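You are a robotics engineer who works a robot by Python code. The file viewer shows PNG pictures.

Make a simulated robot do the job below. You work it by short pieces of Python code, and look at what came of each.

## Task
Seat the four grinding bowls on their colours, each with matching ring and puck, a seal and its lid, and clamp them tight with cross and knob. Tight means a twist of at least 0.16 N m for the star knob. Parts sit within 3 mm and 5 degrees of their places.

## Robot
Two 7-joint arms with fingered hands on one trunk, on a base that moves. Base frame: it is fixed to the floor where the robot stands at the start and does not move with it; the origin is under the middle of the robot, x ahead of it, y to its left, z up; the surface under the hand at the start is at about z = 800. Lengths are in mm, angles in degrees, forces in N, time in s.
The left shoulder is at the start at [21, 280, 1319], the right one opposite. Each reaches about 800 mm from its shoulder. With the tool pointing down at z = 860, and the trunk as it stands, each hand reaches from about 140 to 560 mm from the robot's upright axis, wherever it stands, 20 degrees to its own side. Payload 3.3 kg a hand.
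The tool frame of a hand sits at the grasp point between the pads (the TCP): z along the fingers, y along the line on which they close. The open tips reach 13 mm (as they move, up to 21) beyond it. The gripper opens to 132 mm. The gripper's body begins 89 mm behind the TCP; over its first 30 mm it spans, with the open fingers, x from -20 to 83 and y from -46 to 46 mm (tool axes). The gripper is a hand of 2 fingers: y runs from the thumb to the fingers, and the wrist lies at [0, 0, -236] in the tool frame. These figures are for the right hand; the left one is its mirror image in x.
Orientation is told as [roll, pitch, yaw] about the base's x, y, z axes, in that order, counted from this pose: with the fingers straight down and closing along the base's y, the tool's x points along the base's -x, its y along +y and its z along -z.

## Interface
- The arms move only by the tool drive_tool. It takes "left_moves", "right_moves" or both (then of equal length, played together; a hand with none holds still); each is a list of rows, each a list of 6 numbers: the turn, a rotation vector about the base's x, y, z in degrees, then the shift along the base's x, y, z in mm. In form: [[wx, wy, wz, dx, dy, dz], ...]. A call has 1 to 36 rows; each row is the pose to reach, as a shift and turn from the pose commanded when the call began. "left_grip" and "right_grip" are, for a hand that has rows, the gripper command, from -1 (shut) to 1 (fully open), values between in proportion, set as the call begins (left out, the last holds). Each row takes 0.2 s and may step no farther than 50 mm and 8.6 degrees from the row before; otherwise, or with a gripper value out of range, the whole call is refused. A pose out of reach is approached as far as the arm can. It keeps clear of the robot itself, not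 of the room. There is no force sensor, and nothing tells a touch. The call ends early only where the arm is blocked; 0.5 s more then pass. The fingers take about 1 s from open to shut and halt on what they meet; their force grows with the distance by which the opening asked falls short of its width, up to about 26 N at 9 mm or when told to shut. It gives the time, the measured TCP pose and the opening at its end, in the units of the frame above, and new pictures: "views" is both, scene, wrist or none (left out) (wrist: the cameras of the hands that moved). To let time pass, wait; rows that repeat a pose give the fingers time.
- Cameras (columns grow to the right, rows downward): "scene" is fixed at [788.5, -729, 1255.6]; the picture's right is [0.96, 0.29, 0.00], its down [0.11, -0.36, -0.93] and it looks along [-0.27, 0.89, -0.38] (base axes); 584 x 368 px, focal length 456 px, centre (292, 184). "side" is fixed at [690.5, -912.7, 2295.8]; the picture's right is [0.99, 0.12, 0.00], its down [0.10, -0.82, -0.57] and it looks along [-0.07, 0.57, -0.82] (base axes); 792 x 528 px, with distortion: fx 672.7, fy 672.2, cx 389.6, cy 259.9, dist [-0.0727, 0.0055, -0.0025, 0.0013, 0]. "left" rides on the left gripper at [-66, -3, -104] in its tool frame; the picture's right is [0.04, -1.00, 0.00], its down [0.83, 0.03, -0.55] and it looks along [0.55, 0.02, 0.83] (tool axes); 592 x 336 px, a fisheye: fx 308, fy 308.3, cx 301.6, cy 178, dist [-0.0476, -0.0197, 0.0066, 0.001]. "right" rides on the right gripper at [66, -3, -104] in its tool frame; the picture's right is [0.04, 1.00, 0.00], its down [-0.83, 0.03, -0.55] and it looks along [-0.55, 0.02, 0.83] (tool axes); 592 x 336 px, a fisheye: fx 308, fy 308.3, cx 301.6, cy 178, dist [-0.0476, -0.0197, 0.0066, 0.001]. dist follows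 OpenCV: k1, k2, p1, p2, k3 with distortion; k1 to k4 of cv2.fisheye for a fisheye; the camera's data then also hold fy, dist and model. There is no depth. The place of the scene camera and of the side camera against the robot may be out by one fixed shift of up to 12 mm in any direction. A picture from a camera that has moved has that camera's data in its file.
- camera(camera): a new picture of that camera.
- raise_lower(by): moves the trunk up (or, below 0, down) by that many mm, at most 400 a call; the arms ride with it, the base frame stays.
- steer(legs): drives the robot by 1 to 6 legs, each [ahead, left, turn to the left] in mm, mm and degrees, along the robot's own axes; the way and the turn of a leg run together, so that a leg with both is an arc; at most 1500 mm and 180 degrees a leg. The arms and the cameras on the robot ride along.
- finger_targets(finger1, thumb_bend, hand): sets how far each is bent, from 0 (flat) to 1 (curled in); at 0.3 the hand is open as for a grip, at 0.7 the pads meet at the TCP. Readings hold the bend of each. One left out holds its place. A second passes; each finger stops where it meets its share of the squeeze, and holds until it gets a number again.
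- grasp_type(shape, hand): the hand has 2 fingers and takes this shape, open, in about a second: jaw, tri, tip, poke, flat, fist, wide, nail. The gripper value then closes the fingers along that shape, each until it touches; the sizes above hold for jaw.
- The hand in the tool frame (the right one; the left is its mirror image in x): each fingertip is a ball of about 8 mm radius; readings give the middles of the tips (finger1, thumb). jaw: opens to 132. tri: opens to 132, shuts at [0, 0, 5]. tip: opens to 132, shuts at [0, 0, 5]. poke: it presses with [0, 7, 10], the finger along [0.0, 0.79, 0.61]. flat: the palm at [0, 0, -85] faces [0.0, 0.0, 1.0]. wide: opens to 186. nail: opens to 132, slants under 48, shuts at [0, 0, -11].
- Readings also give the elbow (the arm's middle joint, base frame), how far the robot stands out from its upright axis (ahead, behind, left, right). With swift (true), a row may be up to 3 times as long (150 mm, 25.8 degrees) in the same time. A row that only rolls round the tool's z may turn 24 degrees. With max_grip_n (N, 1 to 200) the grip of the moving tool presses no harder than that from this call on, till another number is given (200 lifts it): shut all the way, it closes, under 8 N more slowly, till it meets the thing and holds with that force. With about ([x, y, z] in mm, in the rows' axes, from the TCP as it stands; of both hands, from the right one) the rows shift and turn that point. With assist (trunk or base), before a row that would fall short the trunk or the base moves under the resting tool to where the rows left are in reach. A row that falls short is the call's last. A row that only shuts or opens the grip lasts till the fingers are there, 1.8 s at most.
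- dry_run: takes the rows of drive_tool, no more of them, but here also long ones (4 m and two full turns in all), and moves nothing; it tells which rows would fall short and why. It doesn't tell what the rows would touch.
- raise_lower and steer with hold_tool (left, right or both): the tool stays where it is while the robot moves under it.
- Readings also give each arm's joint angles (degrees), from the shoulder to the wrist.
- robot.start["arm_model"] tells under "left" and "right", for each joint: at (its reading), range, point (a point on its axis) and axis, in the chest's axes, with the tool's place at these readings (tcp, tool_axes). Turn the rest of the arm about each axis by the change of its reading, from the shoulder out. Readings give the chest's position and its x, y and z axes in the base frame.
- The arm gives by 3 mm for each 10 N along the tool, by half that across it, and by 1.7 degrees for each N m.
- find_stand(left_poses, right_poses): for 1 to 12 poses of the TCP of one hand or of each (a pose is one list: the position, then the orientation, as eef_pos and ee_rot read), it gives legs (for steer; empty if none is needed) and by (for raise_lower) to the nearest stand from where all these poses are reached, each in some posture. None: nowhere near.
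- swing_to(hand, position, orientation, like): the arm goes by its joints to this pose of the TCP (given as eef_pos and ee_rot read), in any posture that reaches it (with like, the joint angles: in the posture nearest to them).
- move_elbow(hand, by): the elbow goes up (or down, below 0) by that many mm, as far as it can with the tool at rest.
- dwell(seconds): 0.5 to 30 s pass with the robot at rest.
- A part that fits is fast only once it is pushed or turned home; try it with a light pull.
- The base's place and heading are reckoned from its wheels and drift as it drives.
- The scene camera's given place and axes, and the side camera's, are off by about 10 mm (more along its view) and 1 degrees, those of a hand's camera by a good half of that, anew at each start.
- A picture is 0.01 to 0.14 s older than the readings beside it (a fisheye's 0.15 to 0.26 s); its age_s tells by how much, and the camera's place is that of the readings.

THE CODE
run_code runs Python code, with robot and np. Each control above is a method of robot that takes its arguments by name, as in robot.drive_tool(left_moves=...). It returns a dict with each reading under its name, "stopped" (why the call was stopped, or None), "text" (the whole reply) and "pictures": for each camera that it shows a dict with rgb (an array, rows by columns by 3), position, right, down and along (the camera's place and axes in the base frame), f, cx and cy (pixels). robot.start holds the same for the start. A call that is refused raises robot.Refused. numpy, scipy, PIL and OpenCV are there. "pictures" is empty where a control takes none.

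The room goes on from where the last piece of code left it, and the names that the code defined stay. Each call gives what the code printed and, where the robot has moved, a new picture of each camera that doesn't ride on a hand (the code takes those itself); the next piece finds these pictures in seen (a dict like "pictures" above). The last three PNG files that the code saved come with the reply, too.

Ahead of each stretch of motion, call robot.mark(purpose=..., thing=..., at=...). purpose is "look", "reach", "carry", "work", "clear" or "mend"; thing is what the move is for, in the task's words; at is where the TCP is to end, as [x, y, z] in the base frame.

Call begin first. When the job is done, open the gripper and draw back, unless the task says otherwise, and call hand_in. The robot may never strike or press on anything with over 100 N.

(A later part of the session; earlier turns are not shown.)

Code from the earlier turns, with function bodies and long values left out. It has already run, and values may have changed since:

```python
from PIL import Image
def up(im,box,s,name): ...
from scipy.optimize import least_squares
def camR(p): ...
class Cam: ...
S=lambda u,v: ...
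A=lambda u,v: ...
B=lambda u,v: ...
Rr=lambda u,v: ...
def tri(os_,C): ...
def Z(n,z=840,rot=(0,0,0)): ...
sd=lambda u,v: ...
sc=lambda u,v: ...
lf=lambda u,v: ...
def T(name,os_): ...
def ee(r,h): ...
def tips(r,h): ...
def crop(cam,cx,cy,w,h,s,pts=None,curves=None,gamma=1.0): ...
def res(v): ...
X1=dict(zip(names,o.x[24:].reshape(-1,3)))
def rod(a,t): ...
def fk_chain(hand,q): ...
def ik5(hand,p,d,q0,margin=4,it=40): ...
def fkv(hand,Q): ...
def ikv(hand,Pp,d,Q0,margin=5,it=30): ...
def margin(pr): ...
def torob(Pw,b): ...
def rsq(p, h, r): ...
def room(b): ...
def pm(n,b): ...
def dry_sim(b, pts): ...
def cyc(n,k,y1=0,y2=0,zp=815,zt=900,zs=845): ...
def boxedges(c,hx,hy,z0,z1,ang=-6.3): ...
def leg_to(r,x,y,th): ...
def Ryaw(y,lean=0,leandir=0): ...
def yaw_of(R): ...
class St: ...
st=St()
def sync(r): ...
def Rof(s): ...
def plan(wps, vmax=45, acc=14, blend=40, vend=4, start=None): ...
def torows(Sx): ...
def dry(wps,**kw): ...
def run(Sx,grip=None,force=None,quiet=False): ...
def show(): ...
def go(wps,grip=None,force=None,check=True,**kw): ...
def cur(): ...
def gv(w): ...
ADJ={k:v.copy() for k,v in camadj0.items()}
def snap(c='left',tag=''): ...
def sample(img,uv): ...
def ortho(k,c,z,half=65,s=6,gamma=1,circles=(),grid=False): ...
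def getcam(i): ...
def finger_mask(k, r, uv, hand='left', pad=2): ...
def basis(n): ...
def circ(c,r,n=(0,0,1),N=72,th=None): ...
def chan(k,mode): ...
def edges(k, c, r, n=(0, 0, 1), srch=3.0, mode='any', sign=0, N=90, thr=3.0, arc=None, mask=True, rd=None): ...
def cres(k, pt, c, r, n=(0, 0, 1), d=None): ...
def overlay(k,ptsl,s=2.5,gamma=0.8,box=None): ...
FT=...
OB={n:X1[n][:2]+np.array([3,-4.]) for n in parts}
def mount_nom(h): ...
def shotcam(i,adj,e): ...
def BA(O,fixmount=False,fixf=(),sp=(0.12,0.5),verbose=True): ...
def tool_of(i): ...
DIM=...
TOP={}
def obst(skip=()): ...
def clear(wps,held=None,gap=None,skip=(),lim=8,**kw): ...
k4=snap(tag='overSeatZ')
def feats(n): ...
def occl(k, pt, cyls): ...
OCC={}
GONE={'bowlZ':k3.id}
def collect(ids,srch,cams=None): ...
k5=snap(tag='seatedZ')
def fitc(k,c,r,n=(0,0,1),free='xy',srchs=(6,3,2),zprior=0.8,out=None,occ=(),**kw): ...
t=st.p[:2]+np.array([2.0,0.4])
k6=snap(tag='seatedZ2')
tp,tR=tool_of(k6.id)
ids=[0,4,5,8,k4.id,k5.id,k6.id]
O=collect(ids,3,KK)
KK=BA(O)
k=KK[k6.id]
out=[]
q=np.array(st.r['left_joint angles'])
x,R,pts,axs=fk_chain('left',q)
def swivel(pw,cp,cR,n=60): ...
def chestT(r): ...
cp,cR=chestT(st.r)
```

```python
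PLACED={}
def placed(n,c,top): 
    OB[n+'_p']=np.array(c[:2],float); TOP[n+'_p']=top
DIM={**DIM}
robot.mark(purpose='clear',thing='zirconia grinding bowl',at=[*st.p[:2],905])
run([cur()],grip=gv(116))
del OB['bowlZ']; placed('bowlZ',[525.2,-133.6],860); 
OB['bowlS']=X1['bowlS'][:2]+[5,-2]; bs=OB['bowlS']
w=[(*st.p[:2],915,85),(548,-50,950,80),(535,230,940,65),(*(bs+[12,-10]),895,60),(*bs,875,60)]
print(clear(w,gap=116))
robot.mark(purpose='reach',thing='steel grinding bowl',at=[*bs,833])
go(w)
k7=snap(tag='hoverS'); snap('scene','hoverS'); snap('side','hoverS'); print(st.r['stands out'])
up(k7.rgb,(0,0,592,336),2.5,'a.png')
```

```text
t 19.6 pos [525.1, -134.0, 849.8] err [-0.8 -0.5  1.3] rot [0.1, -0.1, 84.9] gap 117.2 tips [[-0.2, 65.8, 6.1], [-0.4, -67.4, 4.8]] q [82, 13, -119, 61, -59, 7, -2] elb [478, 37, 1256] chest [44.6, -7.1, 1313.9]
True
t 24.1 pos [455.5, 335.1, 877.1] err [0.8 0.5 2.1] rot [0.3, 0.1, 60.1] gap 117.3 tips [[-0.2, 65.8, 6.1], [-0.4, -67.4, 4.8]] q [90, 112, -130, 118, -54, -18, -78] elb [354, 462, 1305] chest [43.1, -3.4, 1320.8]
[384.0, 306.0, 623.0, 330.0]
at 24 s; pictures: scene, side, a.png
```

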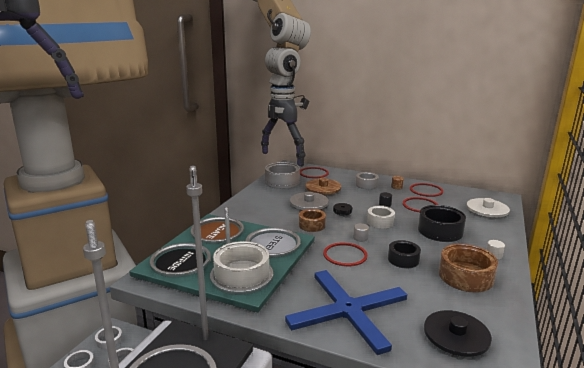

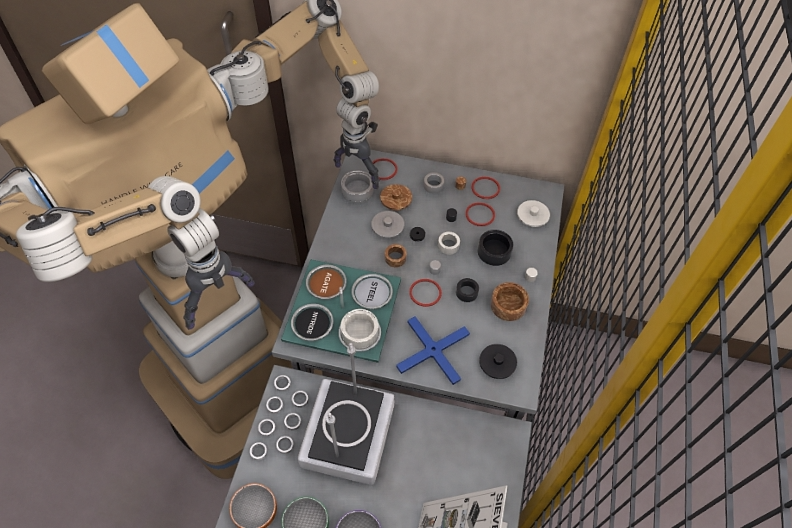

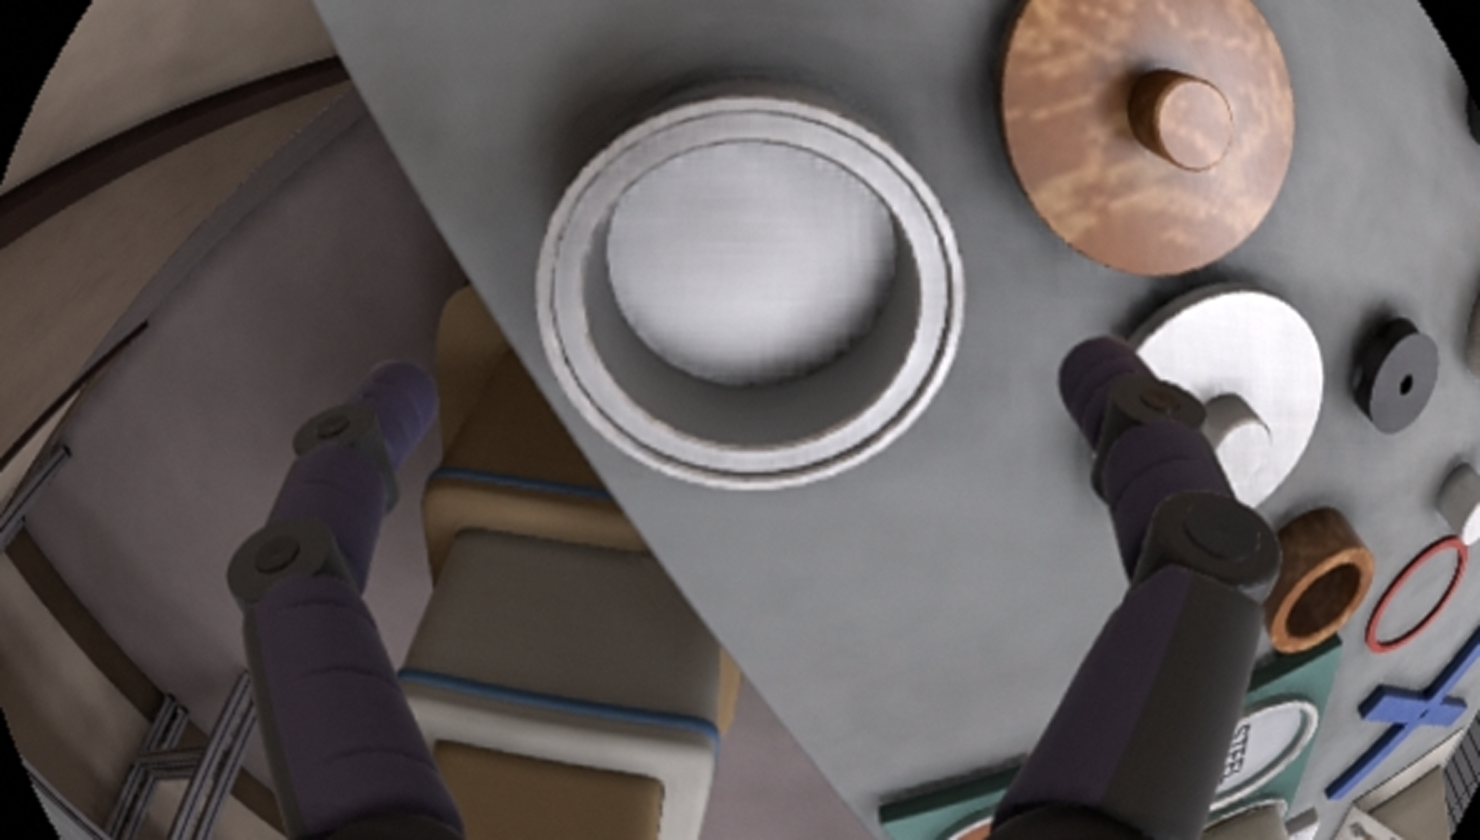

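```python
k=k7; tp,tR=tool_of(k.id); out=[]
c,r_,n_,pt,e=fitc(k,[*bs,FT['bowlO'][1]],FT['bowlO'][0],free='xyz',srchs=(8,4,2),sign=-1,arc=('far',0.0),out=out); print(c,e,c-tp)
print('lidA',fitc(k,[566,326,812],45.8,free='xyzn',zprior=5,srchs=(10,5,3,2),mode='rg',sign=-1,out=out)[0::2])
print('lidA knob',fitc(k,[566,326,828],11,free='xyzr',zprior=2,srchs=(8,5,3,2),out=out)[:2])
print('lidS',fitc(k,[557,220,813.5],45.8,free='xyzn',zprior=5,srchs=(5,3,2),sign=-1,out=out)[0::2])
print('floor',fitc(k,[*c[:2],808],35.5,free='xyz',zprior=5,srchs=(8,5,3,2),sign=-1,arc=('far',0.05),out=out)[:2])
print('inner',fitc(k,[*c[:2],840],35.5,free='xyr',zprior=5,srchs=(4,3,2),sign=1,arc=('far',0.05),out=out)[:2])
Image.fromarray(overlay(k,out,s=3,box=(190,0,592,240))).save('a.png')
d=c-tp; tgt=st.p[:2]+d[:2]; OB['bowlS']=c[:2]
robot.mark(purpose='reach',thing='steel grinding bowl',at=[*tgt,832])
go([(*tgt,860,60),(*tgt,831.5,60)])
k8=snap(tag='atS')
run([cur()],grip=-1)
k9=snap(tag='gripS'); GONE['bowlS']=k9.id
up(k9.rgb,(0,0,592,336),2.5,'b.png')
```

```text
[455.66944428 334.85274939 843.24058246] 0.13122786371444212 [  1.02063682  -0.22582024 -34.1942177 ]
lidA (array([564.17708558, 325.36847586, 809.25154441]), array([-1.16937469,  1.05549847,  1.        ]), 0.1737516853911815)
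lidA knob (array([563.57240037, 325.95850147, 827.99952054]), np.float64(10.818987178461883))
lidS (array([556.83795636, 219.15031537, 813.36610915]), array([-0.00202776,  0.00168988,  1.        ]), 0.08085799676533409)
floor (array([453.69535585, 334.28974861, 807.29402551]), 35.5)
inner (array([456.1889757 , 334.51941047, 840.        ]), np.float64(36.36425271736363))
t 25.3 pos [454.4, 335.2, 834.8] err [-1.4  0.9  3.3] rot [0.0, -0.2, 60.1] gap 117.3 tips [[-0.2, 65.8, 6.1], [-0.4, -67.4, 4.8]] q [76, 101, -134, 113, -34, -17, -77] elb [398, 438, 1306] chest [43.7, -3.9, 1316.2]
t 27.8 pos [454.2, 335.4, 834.3] err [-1.6  1.1  2.8] rot [0.1, -0.2, 60.1] gap 82.7 tips [[0.3, 49.0, 6.0], [-0.1, -52.5, 4.7]] q [76, 101, -134, 113, -34, -17, -77] elb [398, 438, 1307] chest [43.3, -3.9, 1316.2]
at 28 s; pictures: scene, side, a.png, b.png
```

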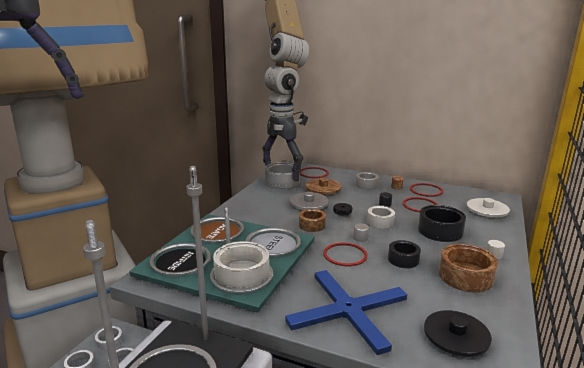

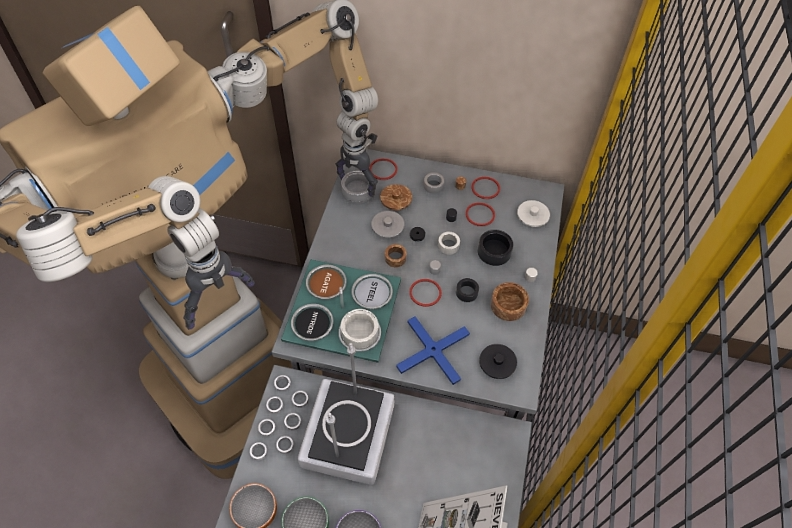

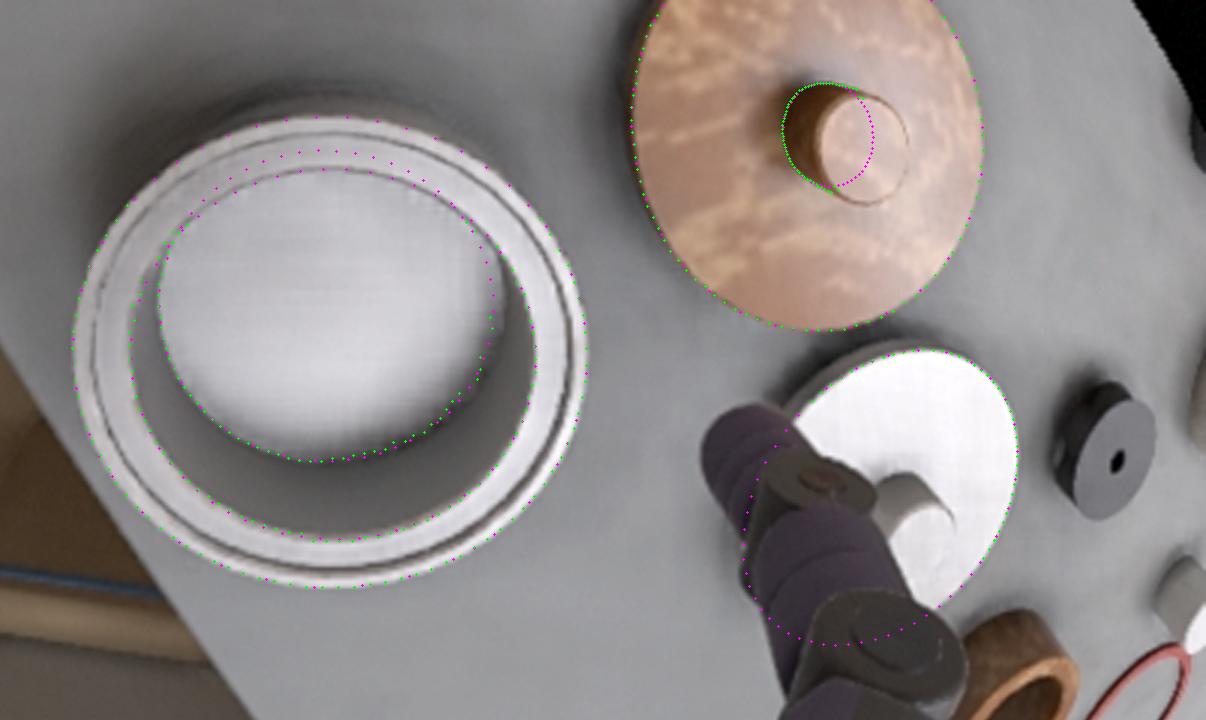

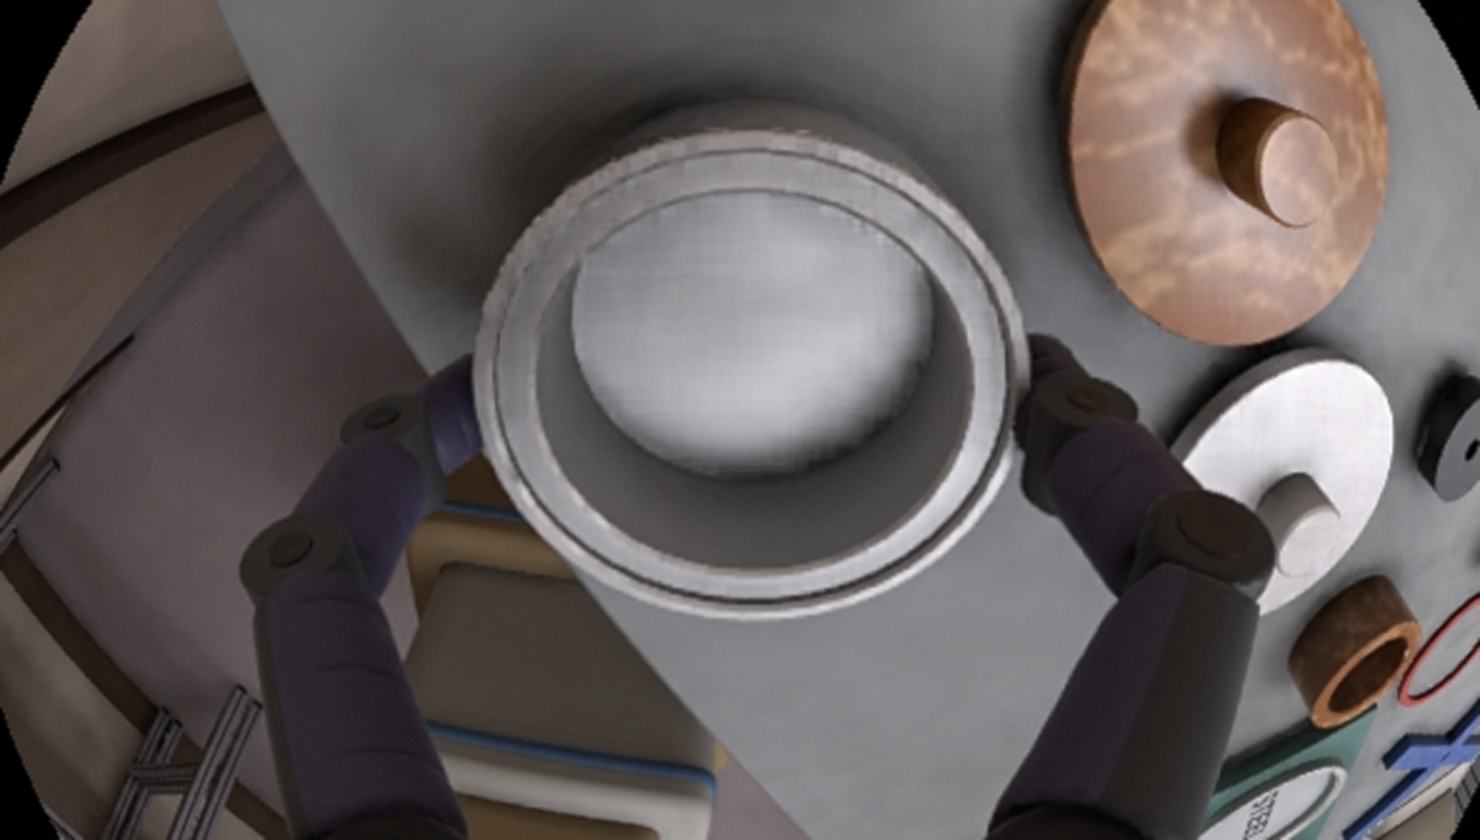

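```python
OB['post']=np.mean([OB['seat'+s_] for s_ in 'ANSZ'],0)
del OB['bowlS']
sS=OB['seatS']
w=[(*st.p[:2],888,60),(515,190,895,60),(*(sS+[0,15]),892,60),(*sS,872,60)]
print(clear(w,held=(46,34)))
robot.mark(purpose='carry',thing='steel grinding bowl',at=[*sS,850])
go(w,vmax=38,acc=10,blend=30)
k10=snap(tag='overSeatS'); tp,tR=tool_of(k10.id)
OCC[k10.id]=[(tp[:2]+[1,0],49,tp[2]-34,tp[2]+11),(OB['bowlZ_p'],48,816,861)]
ids=[0,4,5,8,k4.id,k5.id,k6.id,k7.id,k8.id,k10.id]
O=collect(ids,3,KK); KK=BA(O)
k=KK[k10.id]; out=[]
cb,_,nb,_,e=fitc(k,tp+[0,0,9],FT['bowlO'][0],free='xyzn',zprior=3,sign=-1,arc=('far',0.3),out=out); print(cb,nb,e,tp)
cs,_,_,_,e=fitc(k,[*OB['seatS'],FT['seatO'][1]],FT['seatO'][0],free='xy',sign=-1,occ=OCC[k10.id],out=out); print(cs,e)
Image.fromarray(overlay(k,out)).save('a.png')
```

```text
True
t 31.8 pos [541.0, -10.8, 871.8] err [ 0.2 -0.8 -0.2] rot [0.0, -0.2, 60.1] gap 81.9 tips [[0.5, 47.8, 6.6], [-0.1, -52.5, 4.7]] q [79, 41, -106, 89, -67, -8, -31] elb [525, 172, 1267] chest [46.6, -6.5, 1316.7]
mount [-0.06 -0.34 -0.31  2.96  6.09 -7.66] +- [0.06 0.06 0.07 0.35 0.46 0.71]
shot 0 A0 [ 0.06 -0.03 -0.12 -0.11  0.05  0.22] rms [0.06 0.1  0.26 0.28 0.09 0.24 0.17 0.37 0.12 0.57 0.24 0.23 0.08]
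shot 4 toZ1 [-0.14  0.1   0.08  0.45 -0.26  0.64] rms [0.11 0.16 0.37 0.25 0.6  0.15 0.12]
shot 5 hoverZ [-0.05  0.03  0.03 -0.42 -0.39 -0.88] rms [0.08 0.19 0.3  0.07 0.13 0.23 0.19]
shot 8 atZ [ 0.1  -0.04 -0.04  0.08  0.06 -0.23] rms [0.22 0.3  0.05 0.11 0.17]
shot 10 overSeatZ [ 0.06 -0.08 -0.1   0.72  0.36 -0.66] rms [0.22 0.24 0.19 0.14 0.16]
shot 13 seatedZ [ 0.13  0.08  0.02 -1.23  0.22  1.01] rms [0.07 0.27 0.28]
shot 15 seatedZ2 [0.03 0.08 0.1  0.69 0.01 0.95] rms [0.17 0.24 0.25]
shot 16 hoverS [ 0.06  0.02 -0.01  0.17  0.29 -0.35] rms [0.06 0.41 0.25 0.07]
shot 19 atS [-0.06 -0.04 -0.01  0.08 -0.16  0.33] rms [0.09]
shot 21 overSeatS [-0.11  0.01  0.05 -0.43 -0.17 -1.  ] rms [0.16 0.2  0.22 0.25 0.35 0.2 ]
knob [642.01 192.67] [0.46 0.49]; lidS [556.65 220.03] [0.41 0.45]; ringA [589.27 112.31] [0.39 0.4 ]; ringZ [729.65 170.28] [0.6  0.55]; seal1 [677.73  12.94] [0.56 0.53]; seal4 [520.01 429.46] [0.68 1.13]; seatA [417.81   5.65] [0.32 0.35]; seatN [ 402.26 -117.28] [0.37 0.39]; seatS [540.74 -10.03] [0.33 0.36]; seatZ [ 525.19 -133.03] [0.38 0.39]; 
disc [ 43.6  816.58] [0.06 0.79]; knob [ 20.72 818.58] [0.21 0.85]; lidS [ 45.67 813.63] [0.12 0.82]; ringI [ 20.92 827.88] [0.06 0.79]; ringO [ 28.71 828.42] [0.11 0.8 ]; seal [ 38.62 805.64] [0.13 0.94]; seatO [ 52.86 823.32] [0.06 0.78]; 
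[541.04582093 -10.99218026 879.5195146 ] [-0.05074741  0.01999734  1.        ] 0.31423488597695354 [541.22669157 -10.11537376 873.597508  ]
[540.79215987 -10.03264041 823.31606267] 0.15112357480572128
at 32 s; pictures: scene, side, a.png
```

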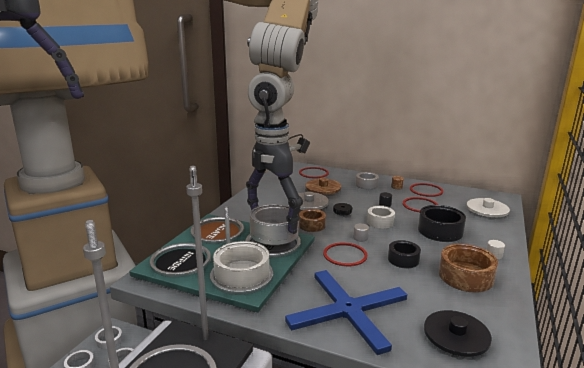

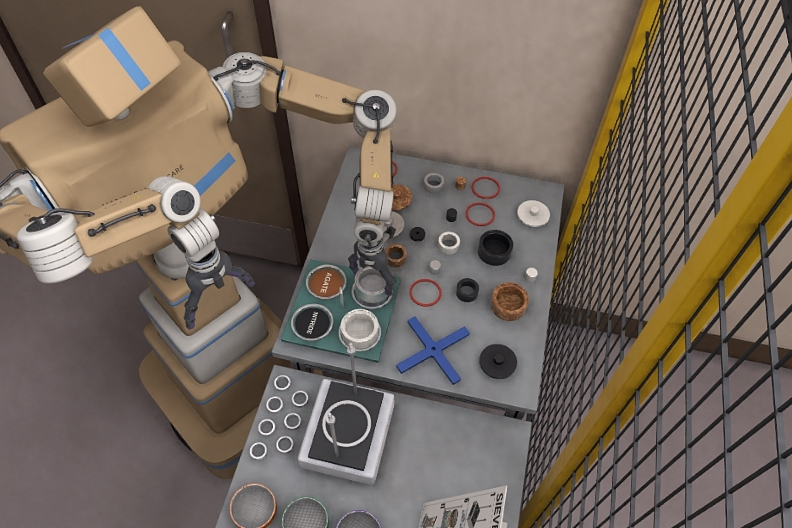

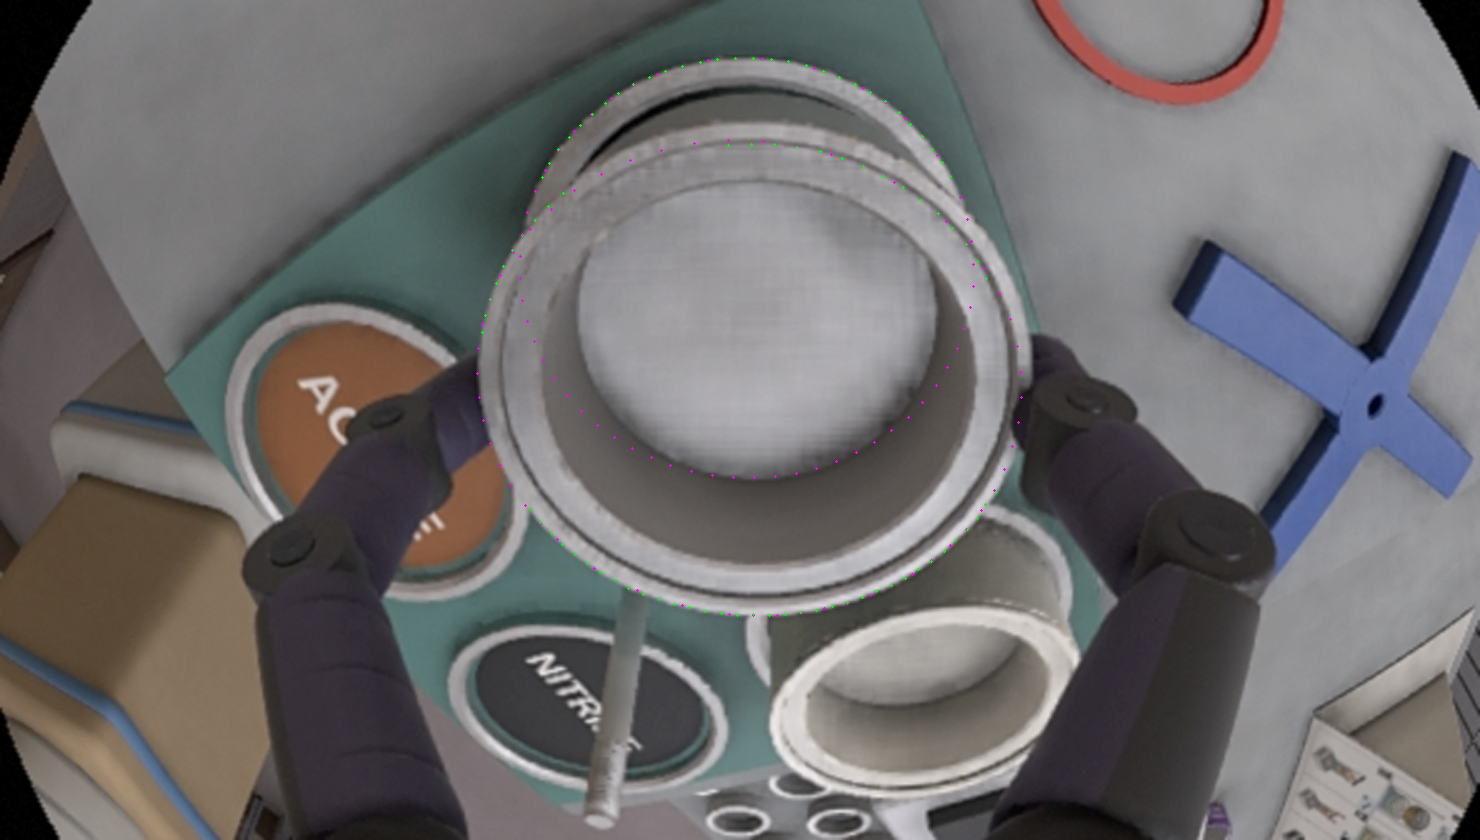

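```python
def fitm(k,c,circles,n=(0,0,1),free='xyz',srchs=(5,3,2),zprior=3,nprior=0.2,out=None,occ=()):
    # circles: (r,dz,kw)
    c=np.array(c,float); n=np.array(n,float); n=n/n[2]; c0=c.copy(); n0=n.copy()
    for s in srchs:
        nn=n/np.linalg.norm(n); pts=[]
        for r,dz,kw in circles:
            pt=edges(k,c+dz*nn,r,nn,srch=s,**kw)
            if len(pt) and len(occ): pt=pt[~occl(k,pt,occ)]
            pts.append(pt)
        if sum(map(len,pts))<8: print('few points'); return c,nn,9
        ds=[k.ray(p) if len(p) else None for p in pts]
        def un(x): return np.r_[x[:2],x[2] if 'z' in free else c0[2]],(np.r_[x[3:5],1] if 'n' in free else n0)
        def rr(x):
            cc,m=un(x); m=m/np.linalg.norm(m)
            return np.concatenate([cres(k,p,cc+dz*m,r,m,d=d) for (r,dz,kw),p,d in zip(circles,pts,ds) if len(p)])
        f=lambda x: np.r_[rr(x)/0.3,(x[2]-c0[2])/zprior*2,(x[3:5]-n0[:2])/nprior]
        o=least_squares(f,np.r_[c,n[:2]],loss='cauchy'); c,n=un(o.x)
    nn=n/np.linalg.norm(n)
    if out is not None:
        for (r,dz,kw),p in zip(circles,pts): out.append((k.proj(circ(c+dz*nn,r,nn,N=60)),(255,0,255))); out.append((p,(0,255,0)))
    return c,nn,round(float(np.median(np.abs(rr(o.x)))*1.48),2)
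for i in (k7.id,k8.id,5,8):
    kk=KK[i]; c0_=[*( [455.7,334.9] if i>10 else [424.2,143.3]),843.5]
    c,n,e=fitm(kk,c0_,[(45.8,0,dict(sign=-1,arc=('far',0.0)))]); 
    print(i,c.round(2),e,'inner',fitc(kk,c-[0,0,3],36.3,free='xyzr',zprior=3,srchs=(3,2),sign=1,arc=('far',0.05))[:2])
out=[]
print(fitm(k,tp+[0,0,7],[(45.8,0,dict(sign=-1,arc=('far',0.05)))],free='xyzn',out=out))
print(fitm(k,tp+[0,0,7],[(45.8,0,dict(sign=-1,arc=('far',0.05))),(36.3,-3,dict(sign=1,arc=('far',0.05)))],free='xyzn',out=out))
Image.fromarray(overlay(k,out,s=4,box=(170,0,440,270))).save('a.png')
```

```text
16 [455.6  335.23 842.84] 0.13 inner (array([456.15695824, 334.94729906, 839.84111467]), np.float64(36.297376738255515))
19 [455.75 334.94 842.21] 0.24 inner (array([456.8174066 , 335.33544149, 839.20413526]), np.float64(36.2686776303095))
5 [423.9  142.91 843.3 ] 0.28 inner (array([423.97831787, 143.44287582, 840.29039752]), np.float64(35.5998884004033))
8 [423.96 143.02 843.19] 0.29 inner (array([423.98778216, 143.54816265, 840.16249652]), np.float64(35.45818666924984))
(array([540.65757484, -10.65825144, 879.33121441]), array([-0.05789238,  0.03242889,  0.99779599]), 0.39)
(array([544.57996311,  -9.89339794, 880.82277441]), array([0.01656215, 0.0154557 , 0.99974338]), 0.56)
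at 32 s; pictures: a.png
```

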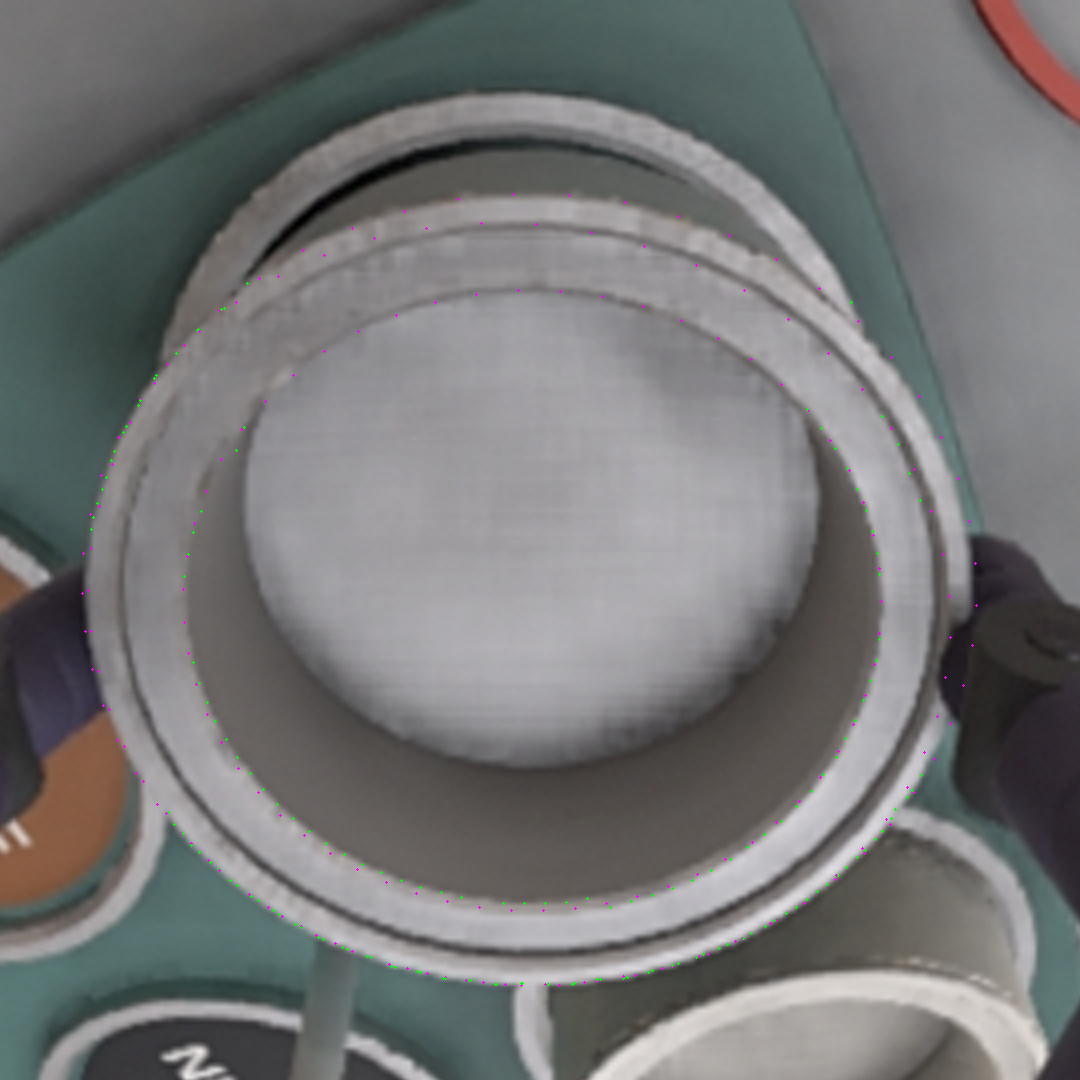

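```python
BOWL=lambda ri=36.0,so=-1,si=1:[(45.8,0,dict(sign=so)),(ri,-3,dict(sign=si,arc=('far',0.05)))]
def seatfit(k,s,occ,out=None):
    return fitc(k,[*OB['seat'+s],FT['seatO'][1]],FT['seatO'][0],free='xy',srchs=(4,3,2),sign=-1,occ=occ,out=out)
def refine(i,srch=3,occ=None,verbose=False):
    # pose of one shot against the known map
    if occ is not None: OCC[i]=occ
    e=np.zeros(6); k=getcam(i)
    for s in (srch+1,2):
        O=collect([i],s,{i:k})
        O=[o_ for o_ in O if o_[1] in MAPPED]
        if not O: return k
        dc=[Cam(k.p,np.eye(3),np.zeros(3)).ray(o_[3]) for o_ in O]
        def f(e):
            kk=shotcam(i,ADJ['left'],e); r=[cres(kk,pt,np.r_[OB[n],FT[ff][1]],FT[ff][0],d=d@kk.R.T) for (_,n,ff,pt),d in zip(O,dc)]
            return np.concatenate([np.sign(z)*np.sqrt(2*np.log1p((z/0.4)**2/2))*min(1,np.sqrt(12/len(z)))*1.5 for z in r]+[e[:3]/0.12,e[3:]/0.7])
        e=least_squares(f,e).x; k=shotcam(i,ADJ['left'],e)
    if verbose: print('refine',e.round(2),[(o_[1],o_[2],len(o_[3])) for o_ in O])
    KK[i]=k; k.tp=tool_of(i)[0]+e[3:]; return k
MAPPED={'seatA','seatN','seatS','seatZ','lidS','ringA','seal1','knob'}
t=st.p[:2]+np.array([-3.1,0.5])
go([(*t,st.p[2]-12,60)],vmax=8,acc=5,vend=2)
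k=snap(tag='rimS'); tp,_=tool_of(k.id)
k=refine(k.id,occ=[(tp[:2]+[3,0],49,tp[2]-34,tp[2]+11),(OB['bowlZ_p'],48,816,861)],verbose=True); out=[]
cb,nb,e=fitm(k,k.tp+[3.5,0.4,8],BOWL(36.3),free='xyzn',srchs=(3,2,2),out=out); cs=seatfit(k,'S',OCC[k.id],out)[0]
print(cb,nb,e,cs,'delta',(cs-(cb-43*nb)).round(2))
Image.fromarray(overlay(k,out,s=4,box=(170,0,440,270))).save('a.png')
```

```text
t 32.8 pos [537.0, -9.6, 861.4] err [-0.7 -0.1  1.4] rot [0.0, -0.2, 60.1] gap 81.9 tips [[0.5, 47.8, 6.6], [-0.1, -52.5, 4.7]] q [78, 41, -107, 89, -65, -9, -31] elb [524, 170, 1258] chest [46.6, -6.4, 1316.7]
refine [-0.08  0.16  0.08  2.22  0.48  0.14] [('seal1', 'seal', 35), ('seatA', 'disc', 27), ('seatA', 'seatO', 41), ('seatN', 'disc', 25), ('seatN', 'seatO', 43), ('seatS', 'seatO', 33)]
[540.15051277  -8.80981293 869.34568934] [-0.02512316  0.03646949  0.99901892] 0.68 [540.70793887 -10.02525053 823.31606267] delta [-0.52  0.35 -3.07]
at 33 s; pictures: scene, side, a.png
```

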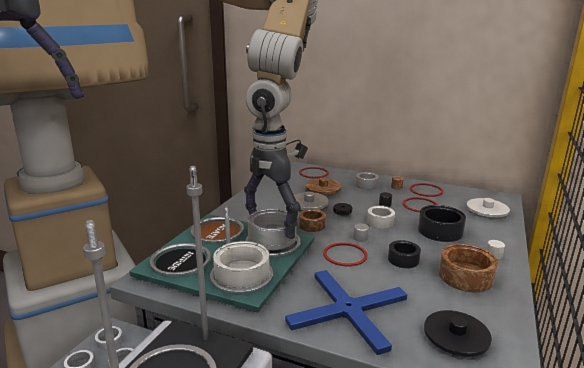

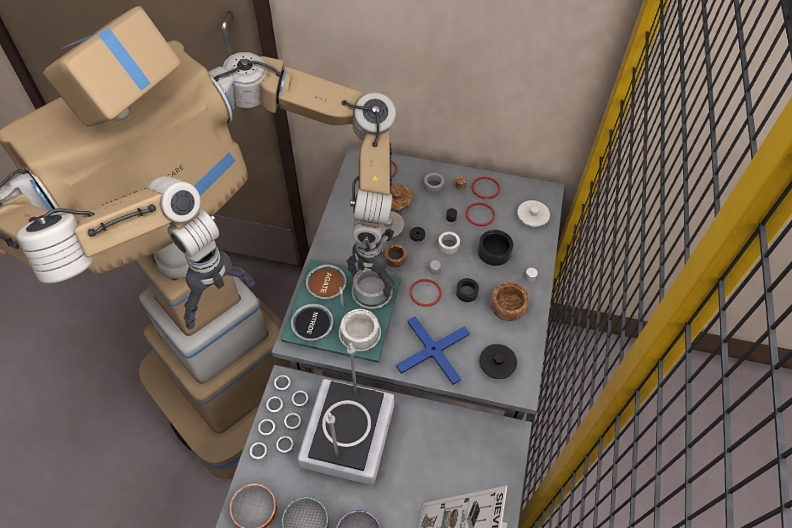

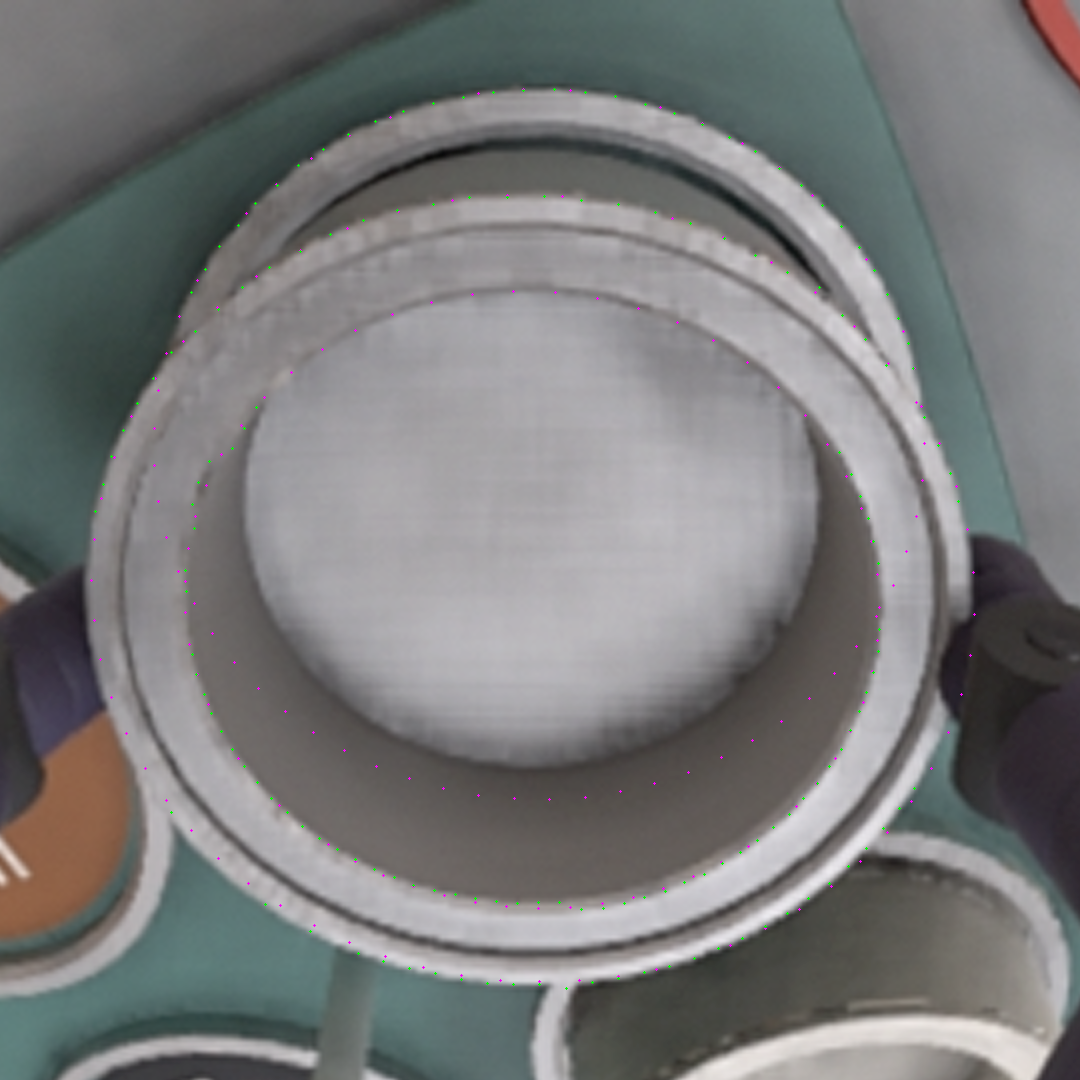

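```python
t=st.p[:2]+np.array([0.5,-0.2])
go([(*t,849,60)],vmax=6,acc=4,vend=2)
k=snap(tag='seatedS'); tp,_=tool_of(k.id)
k=refine(k.id,occ=[(tp[:2]+[3,0],49,826,tp[2]+11),(OB['bowlZ_p'],48,816,861)],verbose=True); out=[]
cb,nb,e=fitm(k,k.tp+[3.5,0.4,8],BOWL(36.3),free='xyz',srchs=(3,2,2),out=out); cs=seatfit(k,'S',OCC[k.id],out)[0]
print(k.tp,cb,nb,e,cs,'delta',(cs-(cb-43*nb)).round(2))
Image.fromarray(overlay(k,out,s=4,box=(170,0,440,270))).save('a.png')
```

```text
t 33.8 pos [538.5, -8.3, 849.5] err [0.3 1.4 0.5] rot [0.1, -0.2, 60.1] gap 81.9 tips [[0.5, 47.8, 6.6], [-0.1, -52.5, 4.7]] q [76, 40, -107, 87, -64, -9, -33] elb [521, 168, 1254] chest [46.3, -6.5, 1316.8]
refine [-0.06  0.09  0.13 -0.92 -0.41  0.18] [('seal1', 'seal', 34), ('seatA', 'disc', 26), ('seatA', 'seatO', 41), ('seatN', 'disc', 19), ('seatN', 'seatO', 37), ('seatS', 'seatO', 30), ('seatZ', 'seatO', 14)]
[537.43826803  -9.90101245 851.34070713] [541.04241309  -9.45541529 860.16897862] [0. 0. 1.] 0.62 [540.68030483 -10.00881586 823.31606267] delta [-0.36 -0.55  6.15]
at 34 s; pictures: scene, side, a.png
```

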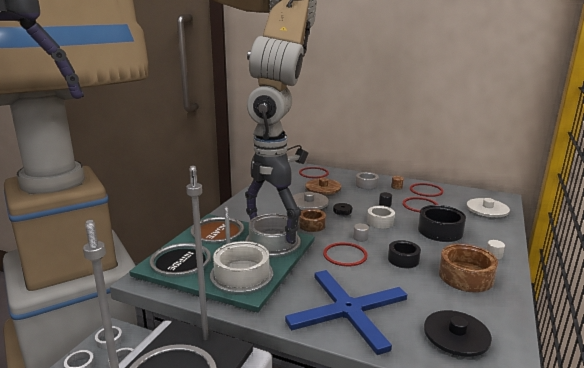

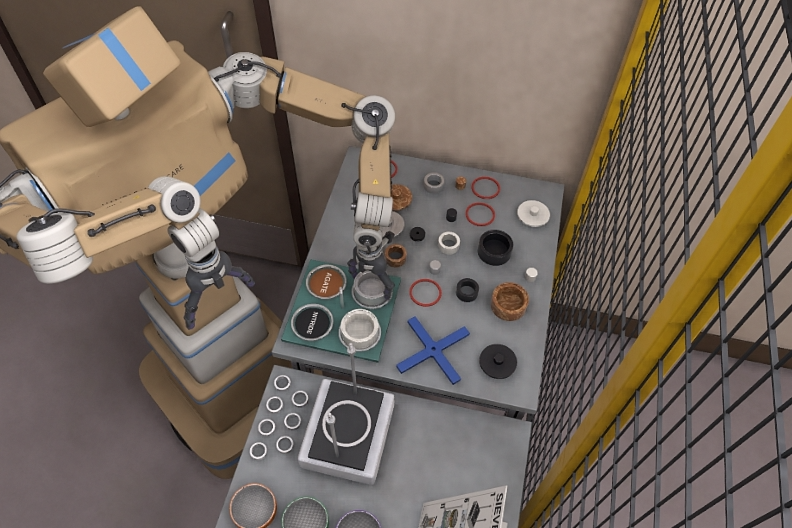

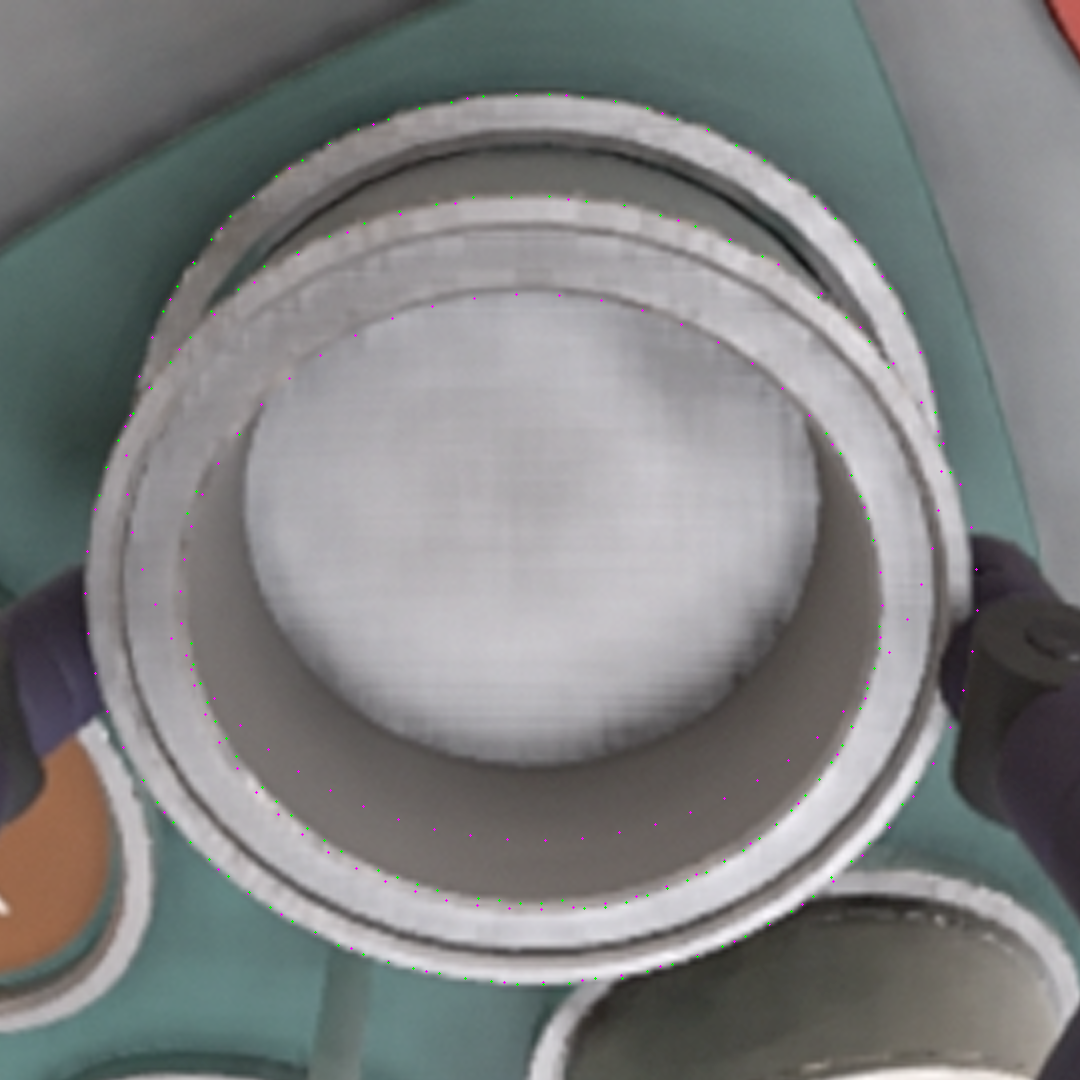

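```python
robot.mark(purpose='clear',thing='steel grinding bowl',at=[550,125,960])
run([cur()+[0,0,-1,0,0,0]],grip=gv(116))
placed('bowlS',[540.8,-9.8],860)
w=[(*st.p[:2],905,60),(552,125,960,100)]
print(clear(w,gap=116)); go(w)
k11=snap(tag='afterS'); up(k11.rgb,(0,0,592,336),2.5,'a.png')
def arcpath(b0,lg,n=20):
    x,y,t=b0; out=[]
    for i in range(n):
        t+=lg[2]/n/2; a=np.radians(t); x+=(lg[0]*np.cos(a)-lg[1]*np.sin(a))/n; y+=(lg[0]*np.sin(a)+lg[1]*np.cos(a))/n; t+=lg[2]/n/2; out.append((x,y,t))
    return out
lg=leg_to(st.r,202,172,-84); print(lg)
for b in arcpath(st.r['robot x, y, heading'],lg)[1::2]: print(np.round(b),np.round(room([b[0]-3,b[1]+4,b[2]])))
```

```text
t 35.1 pos [537.6, -7.9, 848.6] err [-0.6  1.8  0.6] rot [-0.1, -0.2, 60.1] gap 115.5 tips [[-0.5, 65.9, 5.2], [-0.6, -67.3, 5.4]] q [76, 40, -107, 87, -63, -10, -33] elb [523, 169, 1252] chest [44.1, -5.4, 1316.3]
True
t 38.1 pos [551.9, 126.4, 960.9] err [-0.1  1.4  0.9] rot [0.2, -0.1, 100.3] gap 115.5 tips [[-0.5, 65.9, 5.2], [-0.6, -67.3, 5.4]] q [94, 71, -106, 114, -78, -4, 4] elb [501, 317, 1316] chest [44.4, -5.0, 1312.6]
[-80.59209961643006, 227.67737195223643, -43.0]
[ 51.  22. -45.] [153. 204.  76.]
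[ 62.  43. -50.] [143. 181.  77.]
[ 75.  63. -54.] [133. 160.  77.]
[ 89.  83. -58.] [122. 140.  77.]
[105. 101. -63.] [110. 124.  76.]
[122. 118. -67.] [ 97. 109.  75.]
[141. 134. -71.] [83. 97. 74.]
[160. 148. -75.] [69. 88. 72.]
[181. 161. -80.] [55. 82. 57.]
[202. 172. -84.] [39. 78. 32.]
at 38 s; pictures: scene, side, a.png
```

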